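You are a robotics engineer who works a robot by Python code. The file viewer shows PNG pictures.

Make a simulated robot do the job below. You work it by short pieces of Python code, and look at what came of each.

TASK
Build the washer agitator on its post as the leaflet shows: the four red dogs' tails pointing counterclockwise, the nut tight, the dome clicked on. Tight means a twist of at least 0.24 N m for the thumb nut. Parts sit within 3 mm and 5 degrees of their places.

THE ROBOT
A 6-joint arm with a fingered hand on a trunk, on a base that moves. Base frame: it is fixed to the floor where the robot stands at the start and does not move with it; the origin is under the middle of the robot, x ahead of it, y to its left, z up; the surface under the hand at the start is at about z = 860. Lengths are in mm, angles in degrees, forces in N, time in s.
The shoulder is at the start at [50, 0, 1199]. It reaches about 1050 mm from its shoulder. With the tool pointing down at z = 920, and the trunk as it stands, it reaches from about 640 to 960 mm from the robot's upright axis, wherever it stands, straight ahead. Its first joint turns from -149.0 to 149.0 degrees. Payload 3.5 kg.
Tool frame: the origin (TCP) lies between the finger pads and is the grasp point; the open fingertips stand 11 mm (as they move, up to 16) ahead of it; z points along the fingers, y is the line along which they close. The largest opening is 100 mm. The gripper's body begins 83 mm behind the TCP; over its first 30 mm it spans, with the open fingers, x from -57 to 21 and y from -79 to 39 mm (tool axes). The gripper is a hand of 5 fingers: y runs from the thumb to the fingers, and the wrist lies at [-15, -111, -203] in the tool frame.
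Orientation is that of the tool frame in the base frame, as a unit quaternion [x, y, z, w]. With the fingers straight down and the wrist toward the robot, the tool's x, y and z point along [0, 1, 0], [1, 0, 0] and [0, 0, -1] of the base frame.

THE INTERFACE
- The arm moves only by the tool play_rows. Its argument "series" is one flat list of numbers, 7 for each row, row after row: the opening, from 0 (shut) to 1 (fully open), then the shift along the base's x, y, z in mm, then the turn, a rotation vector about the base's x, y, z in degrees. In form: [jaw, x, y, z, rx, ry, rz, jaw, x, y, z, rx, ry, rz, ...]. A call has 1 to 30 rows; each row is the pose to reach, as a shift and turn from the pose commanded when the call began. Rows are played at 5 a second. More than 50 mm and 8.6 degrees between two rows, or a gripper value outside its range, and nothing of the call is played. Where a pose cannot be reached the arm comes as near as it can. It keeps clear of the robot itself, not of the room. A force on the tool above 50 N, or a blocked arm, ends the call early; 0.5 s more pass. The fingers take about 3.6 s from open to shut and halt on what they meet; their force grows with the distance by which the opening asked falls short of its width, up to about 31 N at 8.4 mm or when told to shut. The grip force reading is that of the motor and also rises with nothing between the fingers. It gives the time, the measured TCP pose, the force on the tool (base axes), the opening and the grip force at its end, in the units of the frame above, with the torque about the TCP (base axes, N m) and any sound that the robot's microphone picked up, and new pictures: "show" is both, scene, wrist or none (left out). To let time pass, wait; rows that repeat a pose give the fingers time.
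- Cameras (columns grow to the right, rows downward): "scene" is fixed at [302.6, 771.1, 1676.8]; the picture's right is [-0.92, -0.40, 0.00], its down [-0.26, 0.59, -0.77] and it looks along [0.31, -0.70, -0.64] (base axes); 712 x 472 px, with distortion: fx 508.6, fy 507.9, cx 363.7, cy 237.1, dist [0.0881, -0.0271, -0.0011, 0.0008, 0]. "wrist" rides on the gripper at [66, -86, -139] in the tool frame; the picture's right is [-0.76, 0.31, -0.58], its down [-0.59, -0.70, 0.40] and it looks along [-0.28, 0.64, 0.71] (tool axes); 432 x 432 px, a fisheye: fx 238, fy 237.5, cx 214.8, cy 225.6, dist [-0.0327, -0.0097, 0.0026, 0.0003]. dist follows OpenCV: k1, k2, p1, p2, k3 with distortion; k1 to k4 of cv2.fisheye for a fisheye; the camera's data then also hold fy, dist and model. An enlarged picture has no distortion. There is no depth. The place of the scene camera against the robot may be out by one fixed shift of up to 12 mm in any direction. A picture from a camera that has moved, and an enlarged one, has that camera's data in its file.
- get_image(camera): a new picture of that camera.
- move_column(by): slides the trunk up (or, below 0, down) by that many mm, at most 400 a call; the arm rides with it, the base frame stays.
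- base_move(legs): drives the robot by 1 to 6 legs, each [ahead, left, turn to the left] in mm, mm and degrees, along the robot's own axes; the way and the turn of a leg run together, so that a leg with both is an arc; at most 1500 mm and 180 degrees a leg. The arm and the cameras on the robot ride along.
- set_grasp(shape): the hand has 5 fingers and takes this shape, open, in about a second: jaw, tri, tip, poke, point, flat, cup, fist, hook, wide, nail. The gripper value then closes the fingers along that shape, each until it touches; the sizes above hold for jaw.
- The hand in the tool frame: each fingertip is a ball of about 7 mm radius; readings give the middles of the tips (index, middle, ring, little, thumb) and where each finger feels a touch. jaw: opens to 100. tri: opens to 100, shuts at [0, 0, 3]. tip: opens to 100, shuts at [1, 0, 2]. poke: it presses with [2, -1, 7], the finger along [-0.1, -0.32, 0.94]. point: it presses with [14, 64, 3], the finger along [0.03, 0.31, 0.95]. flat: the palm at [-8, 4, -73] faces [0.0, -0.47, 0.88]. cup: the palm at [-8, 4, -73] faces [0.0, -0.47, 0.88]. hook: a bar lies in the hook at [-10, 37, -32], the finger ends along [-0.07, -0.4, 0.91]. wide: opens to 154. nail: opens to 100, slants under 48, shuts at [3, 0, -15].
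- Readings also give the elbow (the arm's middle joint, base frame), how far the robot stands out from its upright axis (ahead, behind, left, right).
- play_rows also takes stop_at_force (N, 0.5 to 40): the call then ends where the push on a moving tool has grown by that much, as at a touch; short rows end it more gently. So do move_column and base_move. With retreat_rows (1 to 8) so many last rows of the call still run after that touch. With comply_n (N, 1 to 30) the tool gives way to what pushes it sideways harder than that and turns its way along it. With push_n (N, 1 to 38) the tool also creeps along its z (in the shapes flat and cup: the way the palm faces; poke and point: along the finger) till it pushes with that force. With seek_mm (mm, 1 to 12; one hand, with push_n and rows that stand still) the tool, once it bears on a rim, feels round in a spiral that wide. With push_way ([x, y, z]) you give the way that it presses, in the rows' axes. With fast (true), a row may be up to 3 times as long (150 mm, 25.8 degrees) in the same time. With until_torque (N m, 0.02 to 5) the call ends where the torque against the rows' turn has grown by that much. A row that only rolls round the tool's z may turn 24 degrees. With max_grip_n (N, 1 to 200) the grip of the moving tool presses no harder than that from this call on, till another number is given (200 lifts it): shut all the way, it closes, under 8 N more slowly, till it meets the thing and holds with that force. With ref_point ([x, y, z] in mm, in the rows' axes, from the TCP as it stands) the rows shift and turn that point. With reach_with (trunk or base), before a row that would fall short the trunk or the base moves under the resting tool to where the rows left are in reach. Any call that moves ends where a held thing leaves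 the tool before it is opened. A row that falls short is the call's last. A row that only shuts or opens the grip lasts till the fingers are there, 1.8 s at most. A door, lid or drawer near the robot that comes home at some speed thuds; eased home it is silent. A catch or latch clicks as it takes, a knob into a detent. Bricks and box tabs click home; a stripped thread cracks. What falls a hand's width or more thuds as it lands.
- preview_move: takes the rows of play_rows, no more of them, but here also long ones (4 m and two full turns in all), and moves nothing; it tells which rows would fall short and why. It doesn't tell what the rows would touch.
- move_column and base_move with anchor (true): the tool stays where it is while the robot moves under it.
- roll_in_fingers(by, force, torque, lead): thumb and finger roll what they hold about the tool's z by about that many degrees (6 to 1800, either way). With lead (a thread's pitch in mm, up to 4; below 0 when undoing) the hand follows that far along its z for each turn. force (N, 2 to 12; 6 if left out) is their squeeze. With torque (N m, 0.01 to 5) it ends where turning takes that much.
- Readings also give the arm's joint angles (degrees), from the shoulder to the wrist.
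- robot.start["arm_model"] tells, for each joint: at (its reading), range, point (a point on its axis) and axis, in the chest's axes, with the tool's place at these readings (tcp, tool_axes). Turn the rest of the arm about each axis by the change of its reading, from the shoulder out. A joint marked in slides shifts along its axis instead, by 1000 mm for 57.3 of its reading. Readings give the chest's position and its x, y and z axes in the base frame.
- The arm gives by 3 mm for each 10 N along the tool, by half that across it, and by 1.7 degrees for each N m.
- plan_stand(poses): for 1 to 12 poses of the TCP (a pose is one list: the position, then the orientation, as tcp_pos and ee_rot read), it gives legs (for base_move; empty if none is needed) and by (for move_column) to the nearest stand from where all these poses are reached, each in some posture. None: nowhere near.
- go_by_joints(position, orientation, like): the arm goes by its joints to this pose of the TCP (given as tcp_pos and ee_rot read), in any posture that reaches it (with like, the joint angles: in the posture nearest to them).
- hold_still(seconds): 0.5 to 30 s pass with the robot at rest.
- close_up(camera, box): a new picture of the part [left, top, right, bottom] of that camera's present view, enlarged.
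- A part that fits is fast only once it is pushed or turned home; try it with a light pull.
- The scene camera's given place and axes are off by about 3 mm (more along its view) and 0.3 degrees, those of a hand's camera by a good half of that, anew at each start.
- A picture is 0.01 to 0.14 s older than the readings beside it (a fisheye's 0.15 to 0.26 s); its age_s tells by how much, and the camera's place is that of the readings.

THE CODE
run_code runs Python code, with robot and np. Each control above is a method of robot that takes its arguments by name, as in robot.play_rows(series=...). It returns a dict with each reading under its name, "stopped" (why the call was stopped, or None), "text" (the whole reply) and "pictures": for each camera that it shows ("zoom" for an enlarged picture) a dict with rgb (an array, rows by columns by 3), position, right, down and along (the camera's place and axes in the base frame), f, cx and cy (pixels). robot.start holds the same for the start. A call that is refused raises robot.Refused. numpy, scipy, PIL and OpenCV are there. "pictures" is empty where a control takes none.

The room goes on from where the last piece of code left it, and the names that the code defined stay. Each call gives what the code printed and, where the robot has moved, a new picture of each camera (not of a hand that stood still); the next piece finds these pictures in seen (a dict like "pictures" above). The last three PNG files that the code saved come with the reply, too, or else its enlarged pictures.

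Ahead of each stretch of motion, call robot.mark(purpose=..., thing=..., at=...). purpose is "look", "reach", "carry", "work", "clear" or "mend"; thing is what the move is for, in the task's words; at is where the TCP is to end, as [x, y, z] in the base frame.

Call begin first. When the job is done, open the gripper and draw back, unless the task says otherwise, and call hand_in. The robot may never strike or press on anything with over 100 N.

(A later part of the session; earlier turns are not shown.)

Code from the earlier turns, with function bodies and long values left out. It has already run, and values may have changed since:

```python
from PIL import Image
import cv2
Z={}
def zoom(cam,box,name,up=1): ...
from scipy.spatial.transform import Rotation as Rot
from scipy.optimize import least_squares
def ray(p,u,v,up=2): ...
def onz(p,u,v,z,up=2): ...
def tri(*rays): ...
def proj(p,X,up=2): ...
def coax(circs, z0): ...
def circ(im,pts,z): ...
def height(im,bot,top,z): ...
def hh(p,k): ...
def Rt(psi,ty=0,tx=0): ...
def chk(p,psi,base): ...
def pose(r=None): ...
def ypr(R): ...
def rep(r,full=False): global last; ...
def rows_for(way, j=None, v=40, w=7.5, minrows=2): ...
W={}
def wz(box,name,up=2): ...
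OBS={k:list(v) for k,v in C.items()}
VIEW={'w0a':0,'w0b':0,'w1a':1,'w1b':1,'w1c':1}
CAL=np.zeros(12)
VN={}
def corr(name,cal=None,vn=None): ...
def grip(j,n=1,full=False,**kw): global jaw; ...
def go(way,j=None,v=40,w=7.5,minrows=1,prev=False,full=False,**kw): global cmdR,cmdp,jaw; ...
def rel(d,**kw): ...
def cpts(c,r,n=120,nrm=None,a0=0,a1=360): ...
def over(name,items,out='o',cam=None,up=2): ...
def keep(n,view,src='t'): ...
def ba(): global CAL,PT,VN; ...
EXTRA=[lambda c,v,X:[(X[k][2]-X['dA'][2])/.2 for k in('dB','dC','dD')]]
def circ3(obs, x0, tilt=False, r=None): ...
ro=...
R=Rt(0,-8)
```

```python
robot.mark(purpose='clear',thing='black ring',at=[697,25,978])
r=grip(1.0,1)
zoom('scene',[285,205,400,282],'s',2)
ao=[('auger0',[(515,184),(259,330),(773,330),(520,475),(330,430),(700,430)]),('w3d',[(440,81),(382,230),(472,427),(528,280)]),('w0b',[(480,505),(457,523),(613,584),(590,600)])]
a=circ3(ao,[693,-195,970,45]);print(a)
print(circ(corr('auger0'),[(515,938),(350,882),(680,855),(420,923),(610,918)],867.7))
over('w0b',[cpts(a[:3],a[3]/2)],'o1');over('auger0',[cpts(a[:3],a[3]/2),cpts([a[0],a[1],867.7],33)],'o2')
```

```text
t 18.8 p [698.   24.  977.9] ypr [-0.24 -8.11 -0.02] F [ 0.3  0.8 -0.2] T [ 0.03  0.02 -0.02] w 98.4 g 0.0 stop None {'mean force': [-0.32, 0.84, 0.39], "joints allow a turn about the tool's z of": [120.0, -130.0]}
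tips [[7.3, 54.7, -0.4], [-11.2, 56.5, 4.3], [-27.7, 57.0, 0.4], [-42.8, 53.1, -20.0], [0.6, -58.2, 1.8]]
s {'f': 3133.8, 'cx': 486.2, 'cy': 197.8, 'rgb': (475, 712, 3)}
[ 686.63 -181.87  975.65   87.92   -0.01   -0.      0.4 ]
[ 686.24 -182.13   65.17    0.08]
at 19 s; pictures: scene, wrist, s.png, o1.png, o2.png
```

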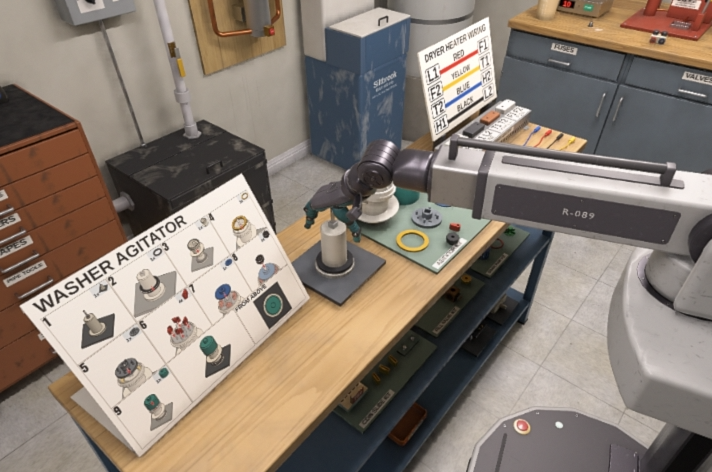

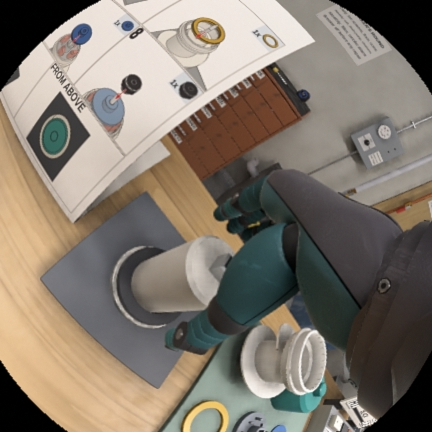

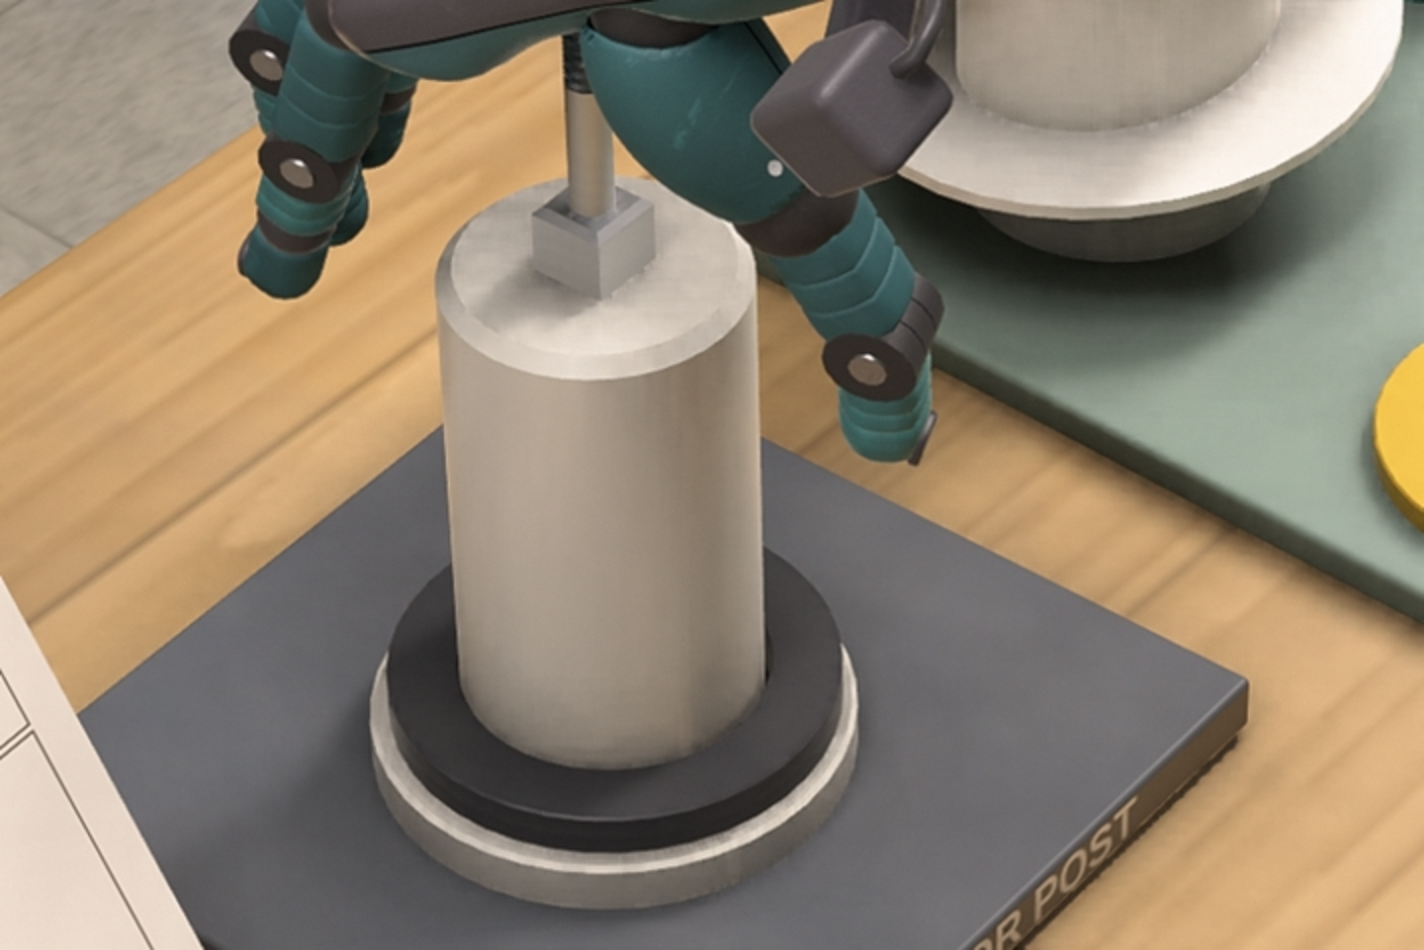

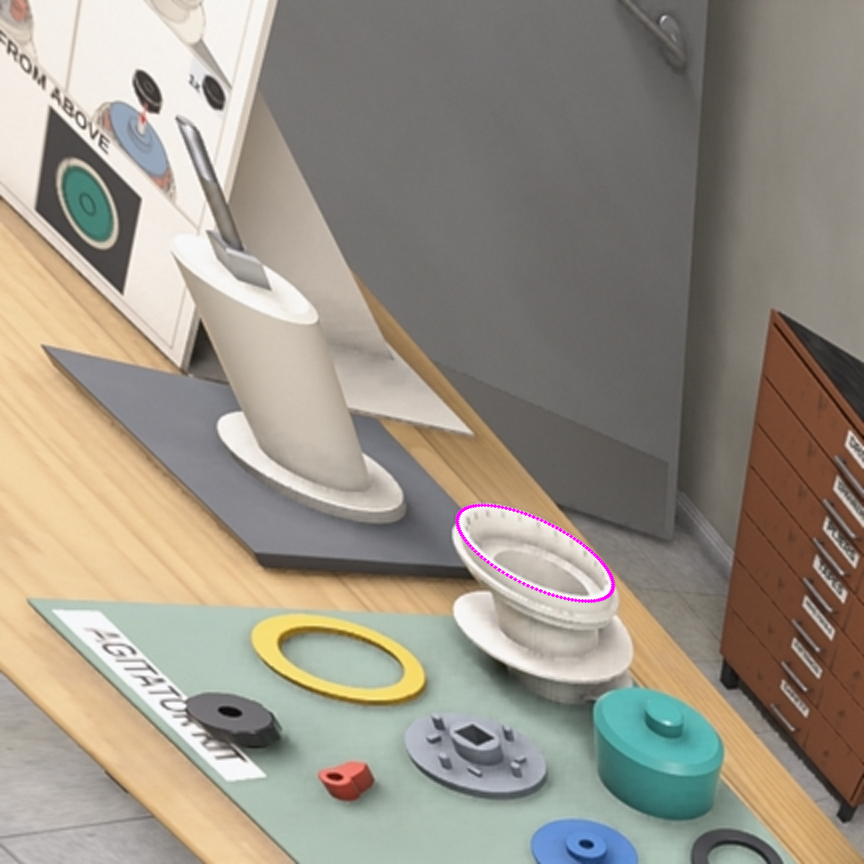

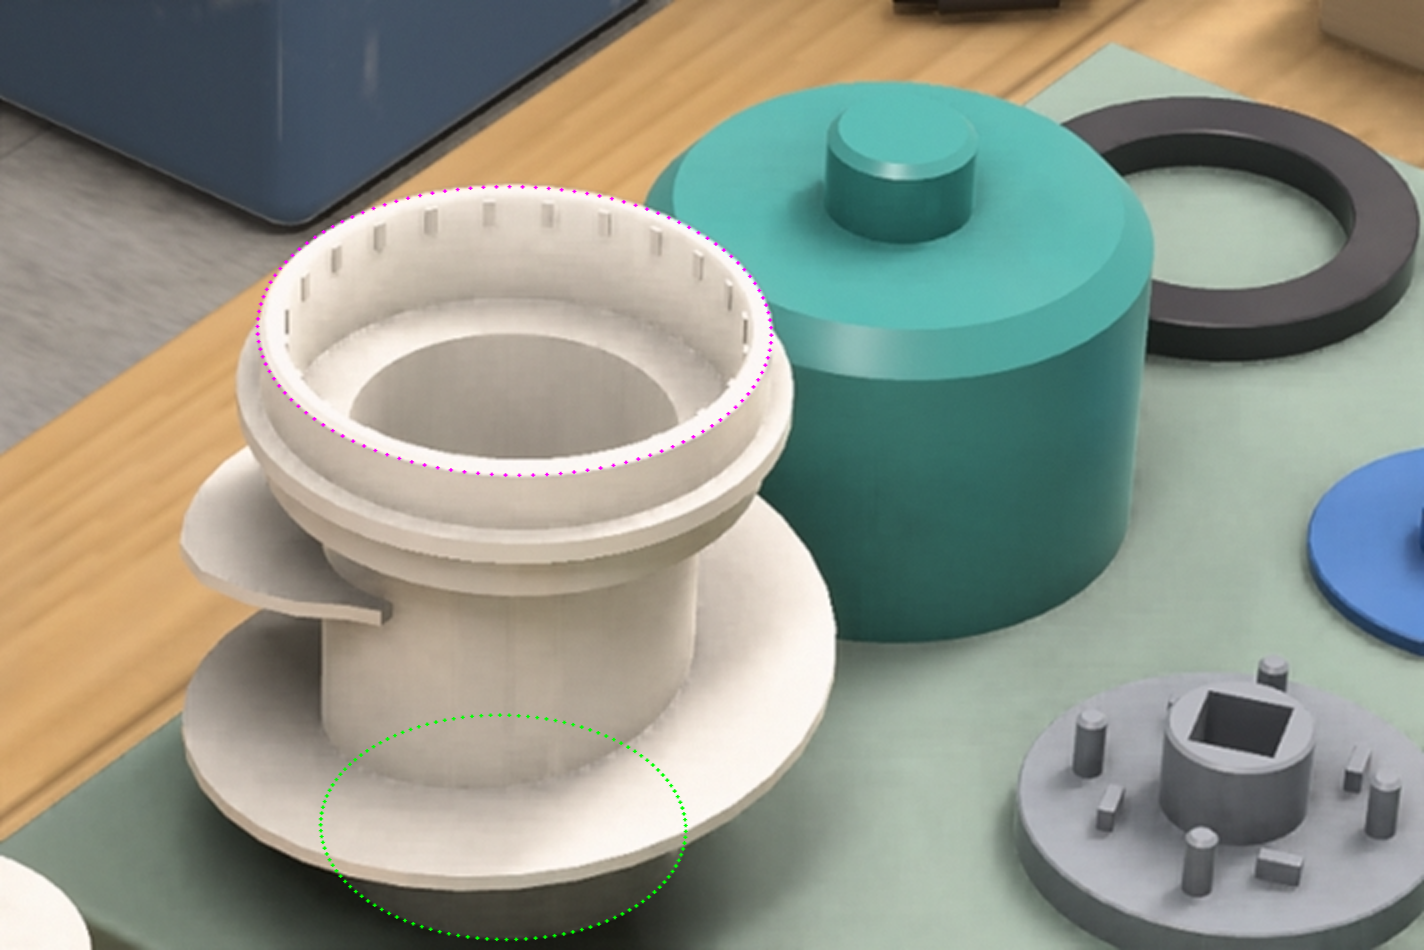

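```python
def isect(a,b,c,d):
    l=np.cross(np.cross([*a,1.],[*b,1.]),np.cross([*c,1.],[*d,1.]));return l[:2]/l[2]
tr=isect((295,373),(740,0),(1036,499),(756,0))
H=cv2.getPerspectiveTransform(np.float32([(295,373),(604,899),(1036,499),tr]),np.float32([(85,85),(-85,85),(-85,-85),(85,-85)]))
for p in [(677,438),(524,470),(499,405),(826,430),(680,255),(680,218)]:
    q=cv2.perspectiveTransform(np.float32([[p]]),H)[0,0];print(q,np.hypot(*q),np.degrees(np.arctan2(q[1],q[0]))-14)
x,e=tri(ray(corr('auger0'),383,612),ray(corr('w3d'),293,150));print(x,e)
for z in (935,938,941):
  print(z,[(round(np.hypot(*(q:=onz(corr('auger0'),*p,z)-a[:3])[:2]),1),round(np.degrees(np.arctan2(q[1],q[0])))) for p in [(392,603),(383,612),(290,601),(245,590),(200,567),(181,535)]])
```

```text
[0.34 0.36] 0.49432 32.3302
[22.46 43.3 ] 48.77931 48.57877
[41.13 40.16] 57.483337 30.32101
[-27.   -39.31] 47.688534 -138.48056
[ 39.86 -27.22] 48.267487 -48.33535
[ 47.99 -32.67] 58.055878 -48.241493
[ 697.49 -151.86  931.77] [array([-0.05,  0.14, -0.21]), array([ 0.05, -0.14,  0.21])]
935 [(np.float64(31.9), 74), (np.float64(34.9), 75), (np.float64(45.0), 56), (np.float64(50.4), 48), (np.float64(55.6), 39), (np.float64(57.4), 28)]
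938 [(np.float64(35.2), 78), (np.float64(38.2), 78), (np.float64(47.3), 60), (np.float64(52.1), 52), (np.float64(56.7), 43), (np.float64(57.8), 33)]
941 [(np.float64(38.6), 82), (np.float64(41.6), 82), (np.float64(49.8), 64), (np.float64(54.2), 56), (np.float64(58.0), 47), (np.float64(58.5), 37)]
at 19 s; pictures: none, as the robot has not moved
```

```python
robot.mark(purpose='reach',thing='auger',at=[682.5,-178.5,973])
R=Rt(0,-8)
r=go([([697,22,1045],R),([690,-60,1055],R),([682.5,-178.5,1030],R),([682.5,-178.5,992],R)],v=32)
r=go(([682.5,-178.5,973],R),v=5,stop_at_force=3)
wz([130,170,290,370],'t');zoom('scene',[335,160,415,213],'s',2)
```

```text
t 21.6 p [ 683.3 -179.1  992.9] ypr [-0.25 -8.19  0.06] F [-1.2  0.   0.7] T [-0.01  0.   -0.01] w 98.2 g 0.1 stop None {"joints allow a turn about the tool's z of": [140.0, -120.0]}
t 23.3 p [ 684.4 -179.   973.3] ypr [-0.24 -8.11 -0.02] F [-0.7  0.6  0.1] T [-0.02 -0.01  0.01] w 98.2 g 0.0 stop None {"joints allow a turn about the tool's z of": [140.0, -120.0]}
t {'f': 429.6, 'cx': 227.7, 'cy': 107.7, 'rgb': (432, 432, 3)}
s {'f': 4532.2, 'cx': 255.7, 'cy': 687.8, 'rgb': (475, 712, 3)}
at 23 s; pictures: scene, wrist, t.png, s.png
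```

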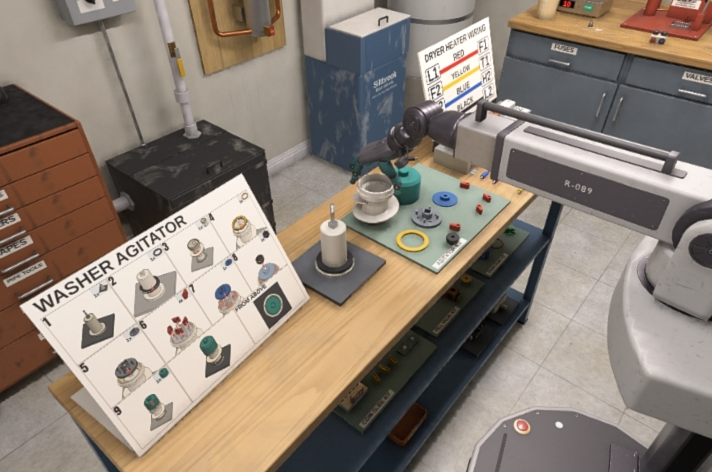

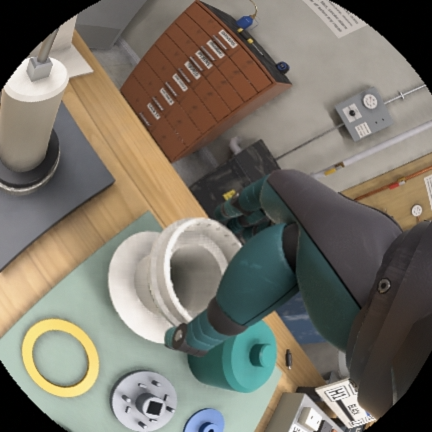

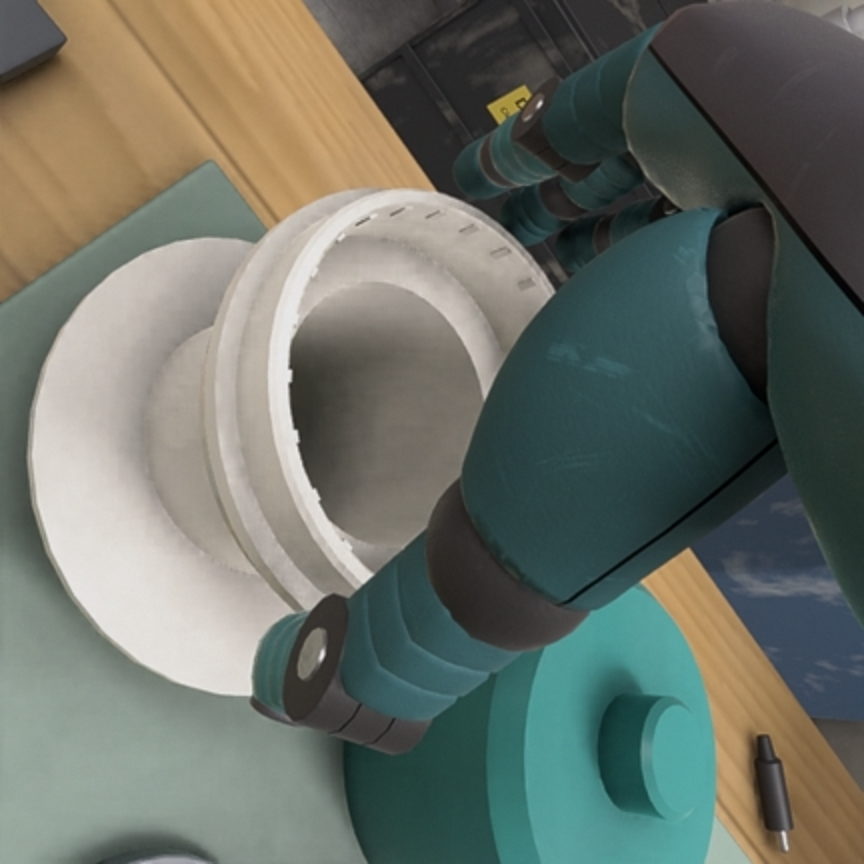

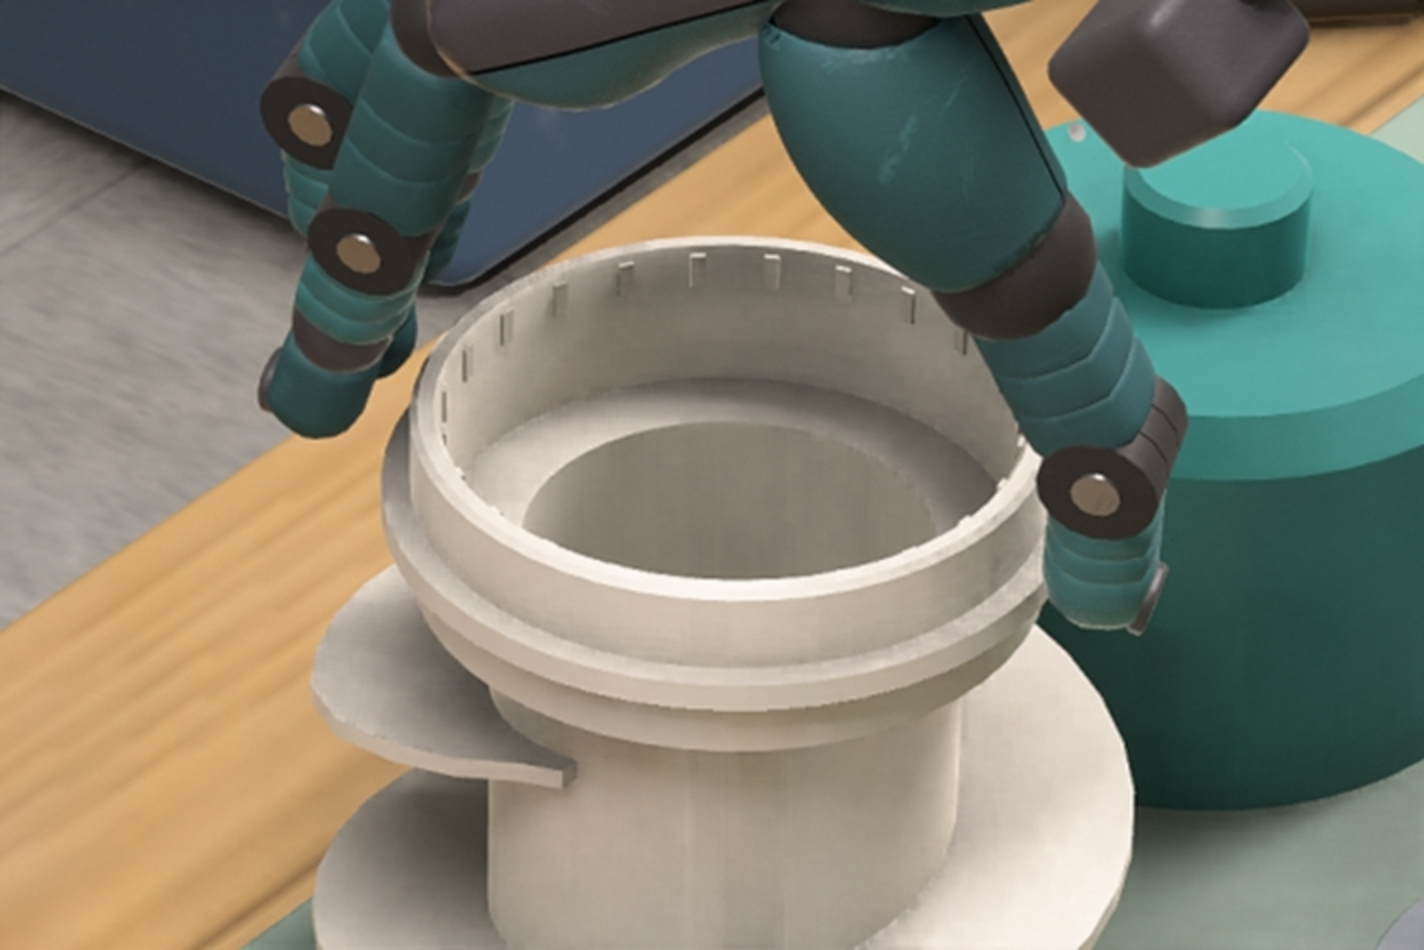

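```python
keep('w4a',4)
wz([10,45,75,110],'w4b');wz([110,365,175,430],'w4c');wz([20,315,105,400],'w4d')
for n in('w4b','w4c','w4d'):VIEW[n]=4
r=grip(.74,2,max_grip_n=20)
wz([130,170,290,370],'t')
im=np.hstack([Z[n]['rgb'] for n in('w4b','w4c')]);Image.fromarray(im).resize((1728,864),Image.BICUBIC).save('o.png')
```

```text
w4b {'f': 285.6, 'cx': 612.3, 'cy': 612.3, 'rgb': (432, 432, 3)}
w4c {'f': 597.1, 'cx': 489.3, 'cy': -409.3, 'rgb': (432, 432, 3)}
w4d {'f': 252.8, 'cx': 541.9, 'cy': -110.4, 'rgb': (432, 432, 3)}
t 24.8 p [ 683.4 -178.2  975.3] ypr [-0.09 -8.11  0.15] F [ 0.6 -0.5  1.6] T [-0.01  0.08  0.02] w 74.5 g 14.2 stop None {'mean force': [-0.11, 0.05, 0.89], 'touch': [[5.6, 43.7, -3.1], [-11.0, 43.9, 3.8], [-25.4, 40.7, 0.1], None, [-0.3, -41.9, 4.5]], "joints allow a turn about the tool's z of": [140.0, -120.0]}
tips [[5.9, 48.7, 2.3], [-11.0, 48.6, 4.4], [-27.7, 45.3, 0.1], [-43.1, 44.2, -16.4], [-0.5, -46.0, 3.5]]
t {'f': 429.6, 'cx': 227.7, 'cy': 107.7, 'rgb': (432, 432, 3)}
at 25 s; pictures: scene, wrist, w4d.png, t.png, o.png
```

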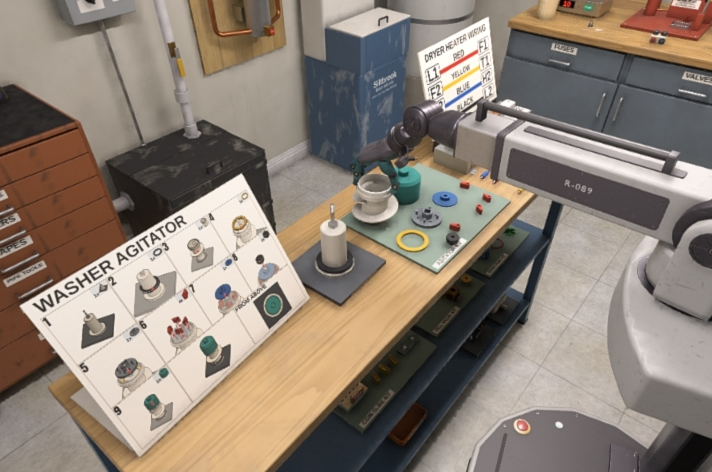

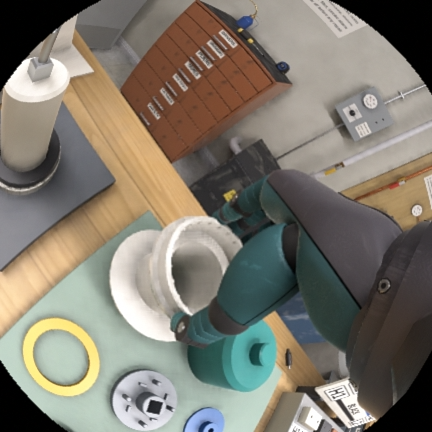

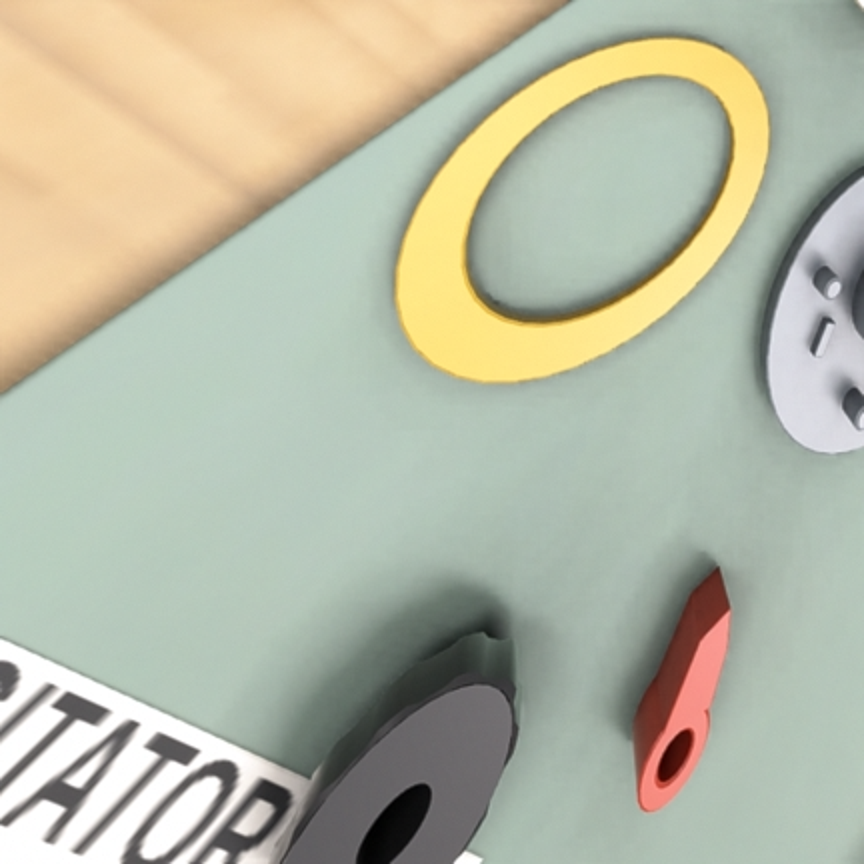

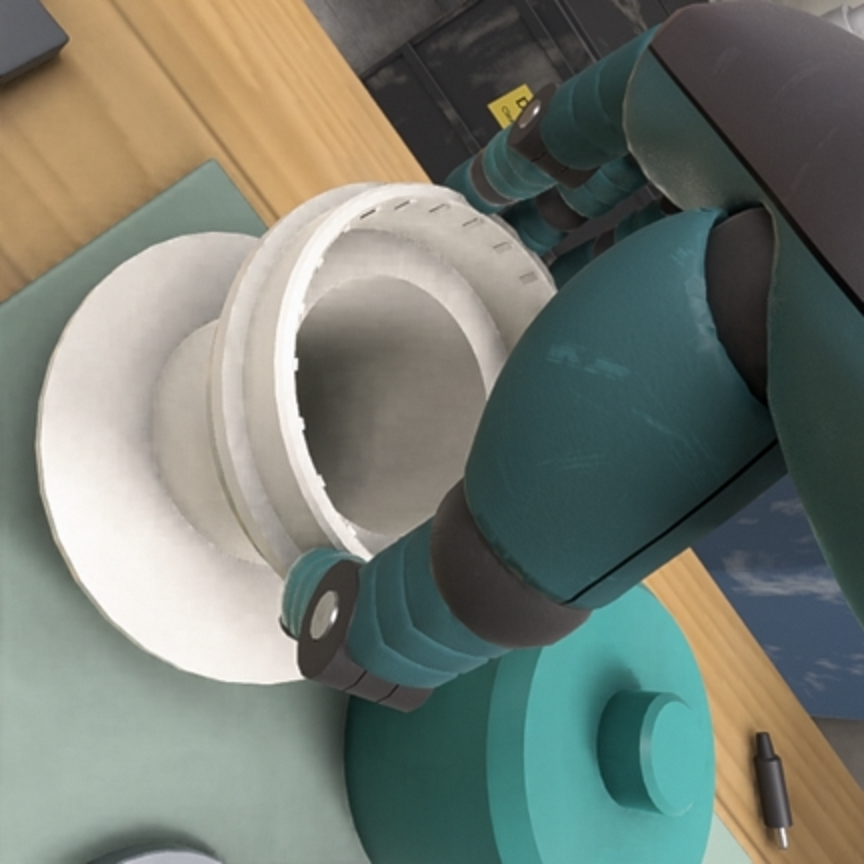

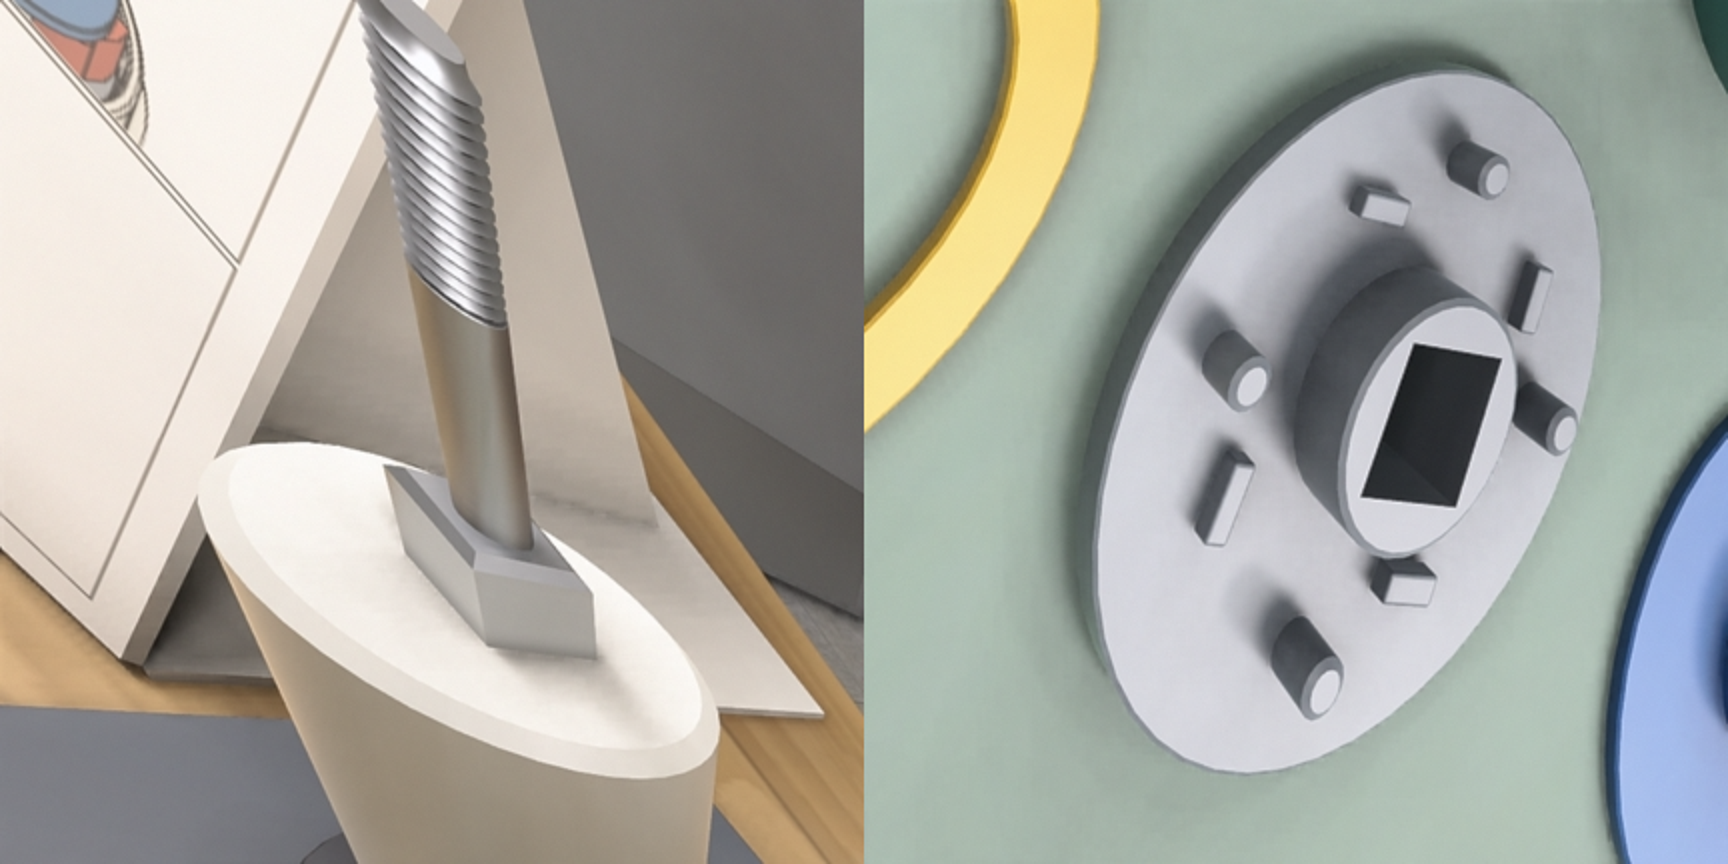

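```python
OBS['sq2'].append(('w4b',474,570));OBS['sq0'].append(('w4b',384,465))
OBS['dA'].append(('w4d',676,759))
for k,s_,w_ in [('pin0',(447,314),(1495,178)),('pin1',(605,482),(1251,385)),('pin2',(867,402),(1325,691)),('pin3',(706,236),(1563,435)),('h0',(585,347),(1414,343)),('h1',(616,277),(1502,359)),('h2',(736,302),(1456,507)),('h3',(708,373),(1360,496))]:
    OBS[k]=[('cam0',*s_),('w4c',w_[0]-864,w_[1])]
ba()
robot.mark(purpose='carry',thing='auger',at=[696,25,997])
R=Rt(0,-8)
r=go(([682.5,-178.5,1000],R),.70,v=10)
if r.get('touch') and r['grasp_force']>10:
    r=go([([684,-160,1130],R),([692,-50,1178],R),([696,25,1175],R),([696,25,1099],R)],v=28)
wz([100,170,290,370],'t');zoom('scene',[270,140,400,250],'s',2)
```

```text
blue [ 548.19 -333.13  881.17] [[-0.4, -0.1], [0.5, 0.8], [-0.5, 0.8], [0.3, 0.0], [-0.1, -0.1]]
dA [ 481.88 -221.7   883.35] [[0.7, 0.4], [0.4, 0.5], [-0.5, -0.8]]
dB [ 454.74 -321.98  883.33] [[0.0, -0.1], [-0.0, -0.2]]
dC [ 441.21 -372.13  883.23] [[-0.0, -0.4], [-0.0, -0.9], [-0.0, 0.2]]
dD [ 509.17 -409.68  883.32] [[0.2, -0.1], [-0.8, -0.5], [0.6, -0.2]]
dome [ 660.72 -306.55  949.37] [[1.1, 1.6], [0.6, -1.1], [0.8, -0.5], [0.6, -0.4]]
stud [ 699.68   22.72 1046.31] [[-0.0, -0.0], [-0.0, 0.0]]
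nut [ 479.86 -167.93  887.89] [[0.0, 0.0], [0.1, -0.1]]
cam [ 565.15 -231.61  894.03] [[-0.4, -0.3], [-0.5, 1.0], [-0.4, 0.4]]
plate [599.57 -41.26 872.38] [[0.4, 0.1], [-0.7, 0.2], [0.2, -0.4]]
matc [ 674.7  -481.35  866.27] [[-0.4, -0.5], [-0.6, 0.5]]
sq0b [694.15  31.36 986.31] [[0.4, 0.2], [0.2, -0.3]]
sq0 [694.58  30.59 997.49] [[0.0, 0.2], [-0.0, 0.1], [0.4, -0.4]]
sq1 [708.86  27.76 997.79] [[0.2, 0.2], [0.2, -0.1]]
sq2 [691.25  16.04 997.35] [[-0.7, -1.0], [-0.6, 0.4], [-0.2, 0.3]]
pin0 [ 592.   -228.72  889.38] [[0.5, -0.2], [-0.2, -0.5]]
pin1 [ 562.96 -204.84  888.79] [[-0.3, 0.1], [0.1, 0.3]]
pin2 [ 538.39 -234.02  888.62] [[0.1, -0.1], [-0.1, -0.1]]
pin3 [ 567.31 -257.42  889.74] [[0.4, -0.3], [-0.3, -0.3]]
h0 [ 572.27 -223.29  894.06] [[-0.0, 0.0], [0.0, 0.0]]
h1 [ 573.52 -238.92  893.89] [[-0.2, 0.1], [0.1, 0.2]]
h2 [ 558.06 -240.15  893.91] [[-0.1, 0.0], [0.0, 0.1]]
h3 [ 556.71 -224.66  893.83] [[-0.9, 0.5], [0.6, 0.8]]
CAL [-5.78  0.76 -7.63 -0.01  0.23  0.33 -0.06  0.26 -0.14 -0.02  0.08  0.06] 
sd [2.81 2.14 2.78 0.09 0.13 0.1  1.46 1.47 1.45 0.11 0.08 0.09] pt sd [1.56 1.59 1.6 ] cost 17.131040713527728 {0: array([ 0.08,  0.22,  0.02,  0.02, -0.03,  0.09]), 1: array([-0.71, -0.57,  0.63,  0.02,  0.17, -0.13]), 2: array([ 0.17,  0.37, -0.03,  0.03, -0.02,  0.  ]), 3: array([-0.24,  0.41, -0.39, -0.03,  0.01, -0.  ]), 4: array([ 0.74, -0.45, -0.17,  0.01, -0.16,  0.  ])}
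t 26.5 p [ 685.  -179.6 1000.8] ypr [-0.09 -8.03  0.07] F [ 0.6  0.5 -1.6] T [-0.01  0.03  0.01] w 79.9 g 20.2 stop None {'touch': [[4.9, 42.8, -3.2], [-10.8, 44.0, 4.7], [-25.2, 39.5, 1.1], None, [1.5, -41.9, 3.9]], "joints allow a turn about the tool's z of": [140.0, -120.0]}
t 30.4 p [ 697.5   23.8 1099.2] ypr [-0.25 -8.19  0.06] F [ 0.   0.  -2.1] T [-0.04  0.01  0.01] w 80.0 g 19.7 stop None {'touch': [[5.2, 42.8, -3.6], [-11.6, 43.3, 3.6], [-24.8, 39.7, 0.7], None, [0.4, -42.1, 3.9]], "joints allow a turn about the tool's z of": [100.0, -60.0]}
t {'f': 406.9, 'cx': 266.1, 'cy': 106.8, 'rgb': (432, 432, 3)}
s {'f': 2200.4, 'cx': 479.7, 'cy': 418.8, 'rgb': (475, 712, 3)}
at 30 s; pictures: scene, wrist, t.png, s.png
```

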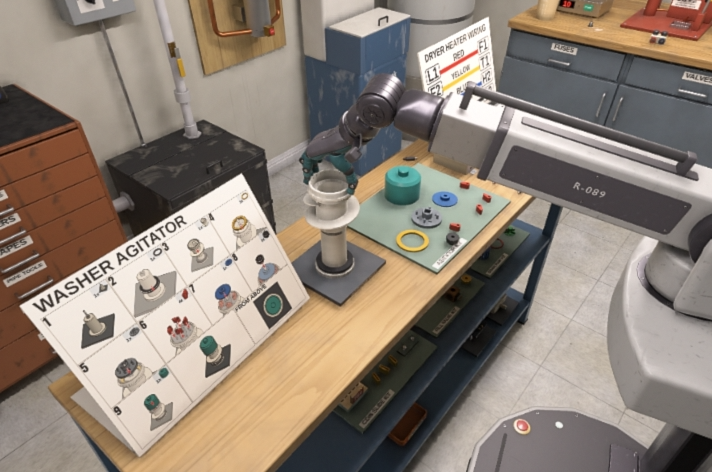

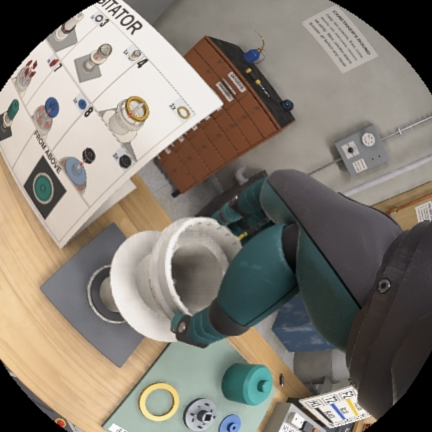

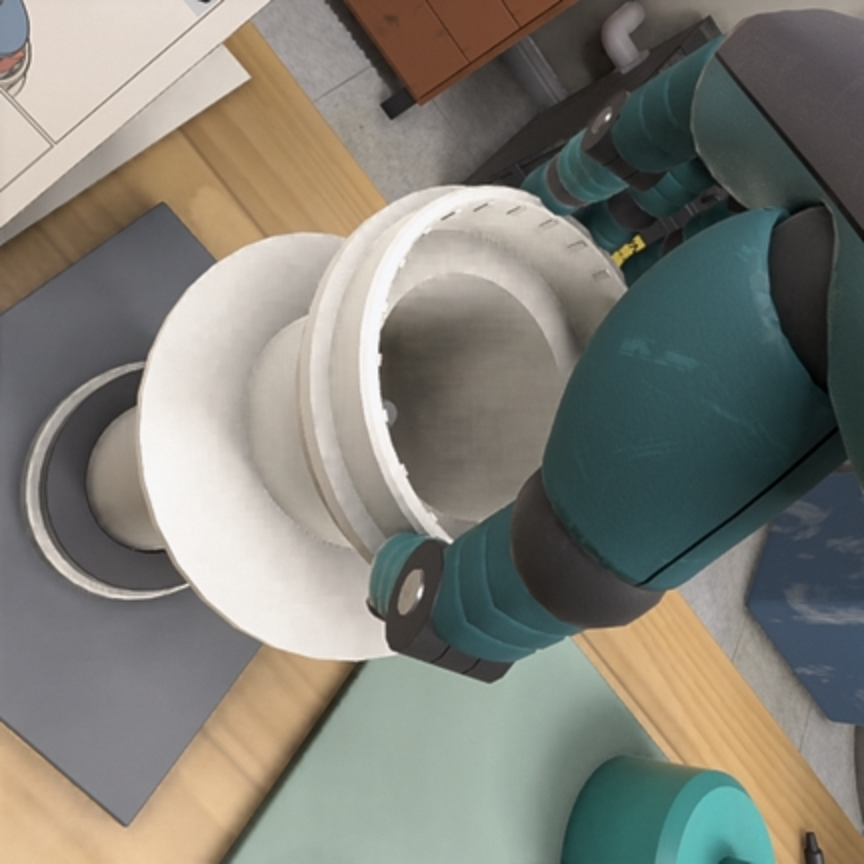

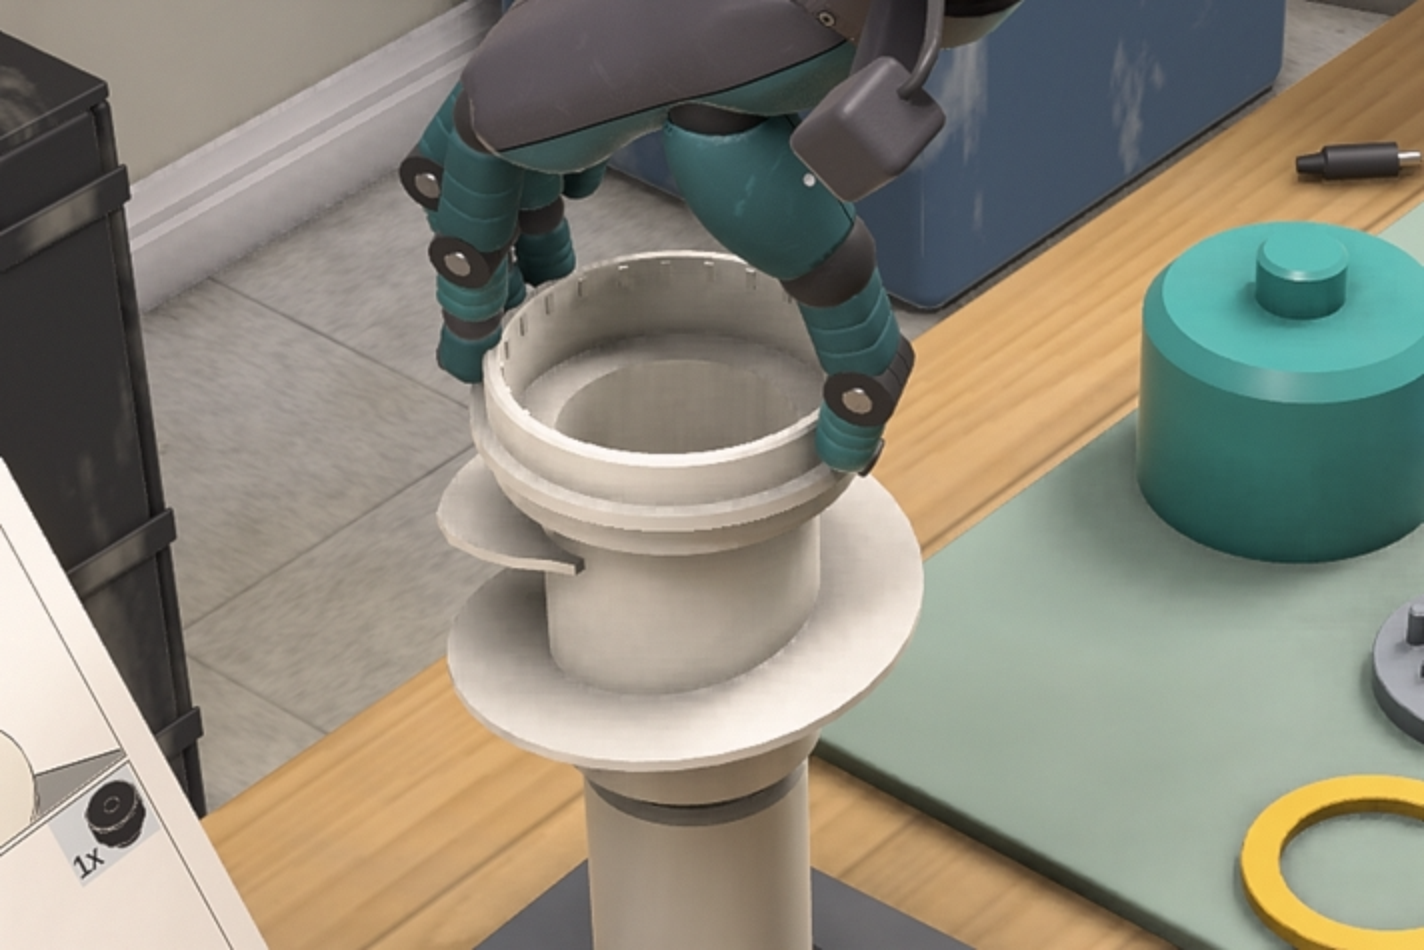

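```python
keep('w5a',5);Z['s5']=Z['s']
POST=(PT['sq1']+PT['sq2'])/2;print(POST,PT['stud'])
zoom('scene',[298,205,368,252],'s5b',2)
print(proj(corr('w5a'),[PT['stud'],PT['plate']]))
ao=[('s5',[(483,365),(675,251),(665,467),(545,440),(790,441),(560,277)]),('w5a',[(359,370),(490,186),(410,215),(390,490),(580,225)])]
print(circ3(ao,[701,22,1101,44]),circ3(ao,[701,22,1101,44],True))
print(circ(corr('w5a'),[(26,490),(130,599),(110,369),(60,568),(55,412)],882.8))
```

```text
[700.05  21.9  997.57] [ 699.68   22.72 1046.31]
s5b {'f': 5129.4, 'cx': 665.0, 'cy': 323.8, 'rgb': (475, 712, 3)}
[[386.67 415.89]
 [128.79 830.77]]
[ 701.48   20.8  1100.15   88.22   -0.     -0.      0.35] [ 701.43   21.57 1100.54   86.92   -0.62   -0.39    0.32]
[701.58  23.02  90.23   0.25]
at 30 s; pictures: s5b.png
```

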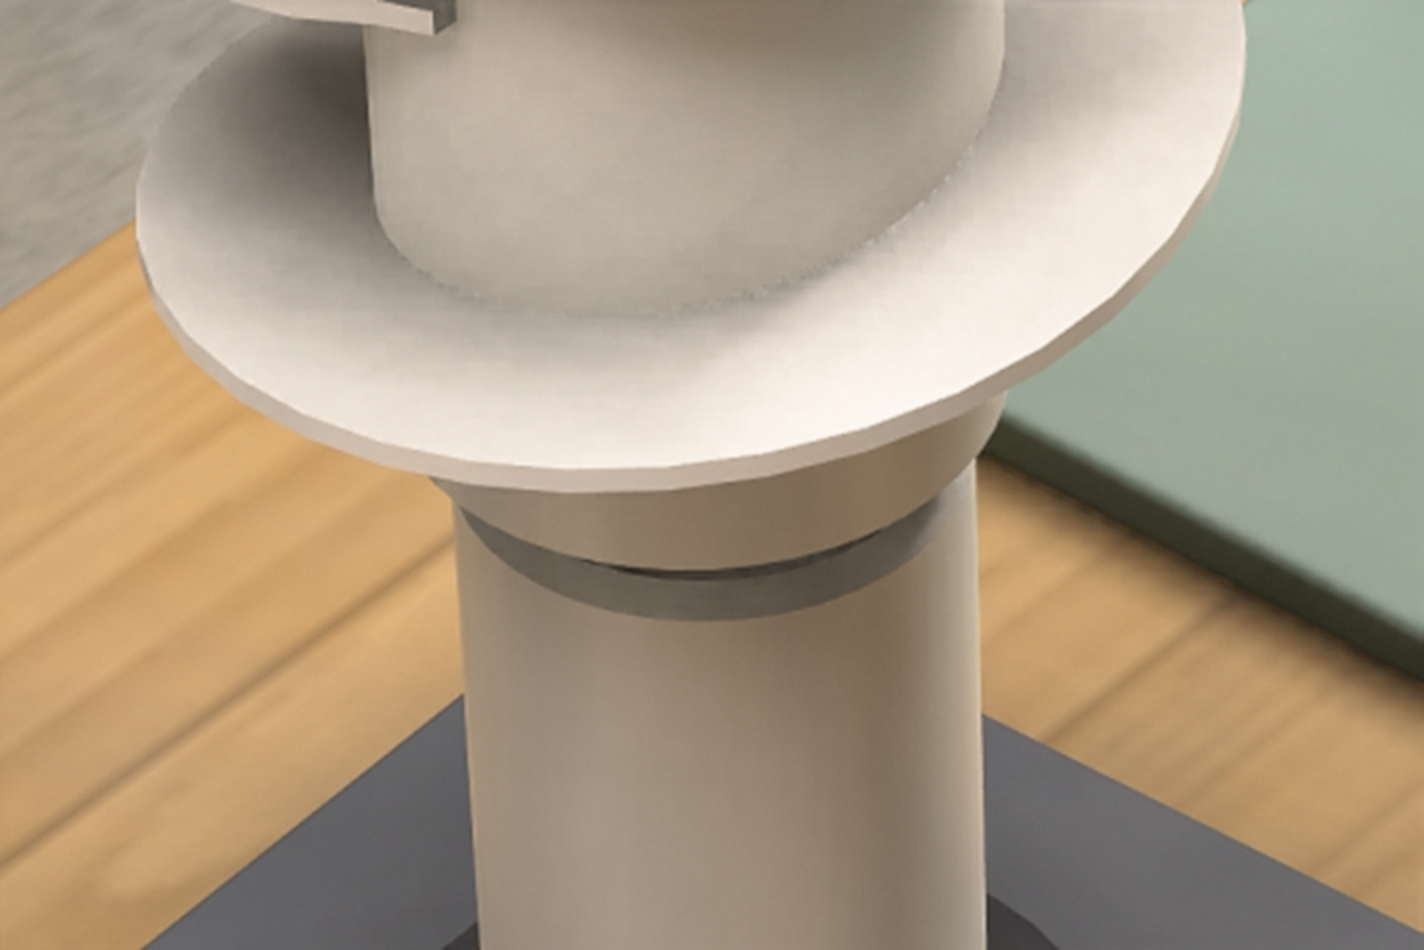

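```python
for z in (991.5,992.5,993.5):
    print(z,circ(corr('s5b'),[(432,480),(500,529),(600,561),(700,570),(800,557),(900,517),(970,461),(1003,410)],z))
print(circ(corr('s5b'),[(500,555),(600,606),(710,620),(820,605),(900,567)],983.2))
print(circ(corr('stud0'),[(431,640),(995,630),(710,816),(520,772),(900,768)],983.2))
```

```text
991.5 [702.21  19.81  65.42   0.12]
992.5 [701.62  20.92  65.32   0.12]
993.5 [701.02  22.03  65.23   0.12]
[699.48  22.16  55.5    0.09]
[699.64  22.33  56.07   0.08]
at 30 s; pictures: none, as the robot has not moved
```

```python
r=go([([694.6,25.9,1094],R),([694.8,25.9,995],R)],v=5,stop_at_force=6)
zoom('scene',[275,190,400,280],'s',2)
```

```text
t 35.7 p [696.9  27.1 999.9] ypr [-0.25 -8.11  0.14] F [ 0.9 -0.6  0.9] T [ 0.    0.03 -0.02] w 79.9 g 19.9 stop stopped in row 23: the force on the tool changed by as much as was asked; the commanded pose now lies on the row's line, as far along as the tool got {'touch': [[5.1, 43.1, -3.1], [-11.7, 44.1, 4.1], [-25.6, 41.0, 1.1], None, [0.5, -42.5, 3.8]], "joints allow a turn about the tool's z of": [120.0, -130.0], 'stopped in row 23': "the force on the tool changed by as much as was asked; the commanded pose now lies on the row's line, as far along as the tool got"}
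s {'f': 2682.5, 'cx': 493.7, 'cy': 248.1, 'rgb': (475, 712, 3)}
at 36 s; pictures: scene, wrist, s.png
```

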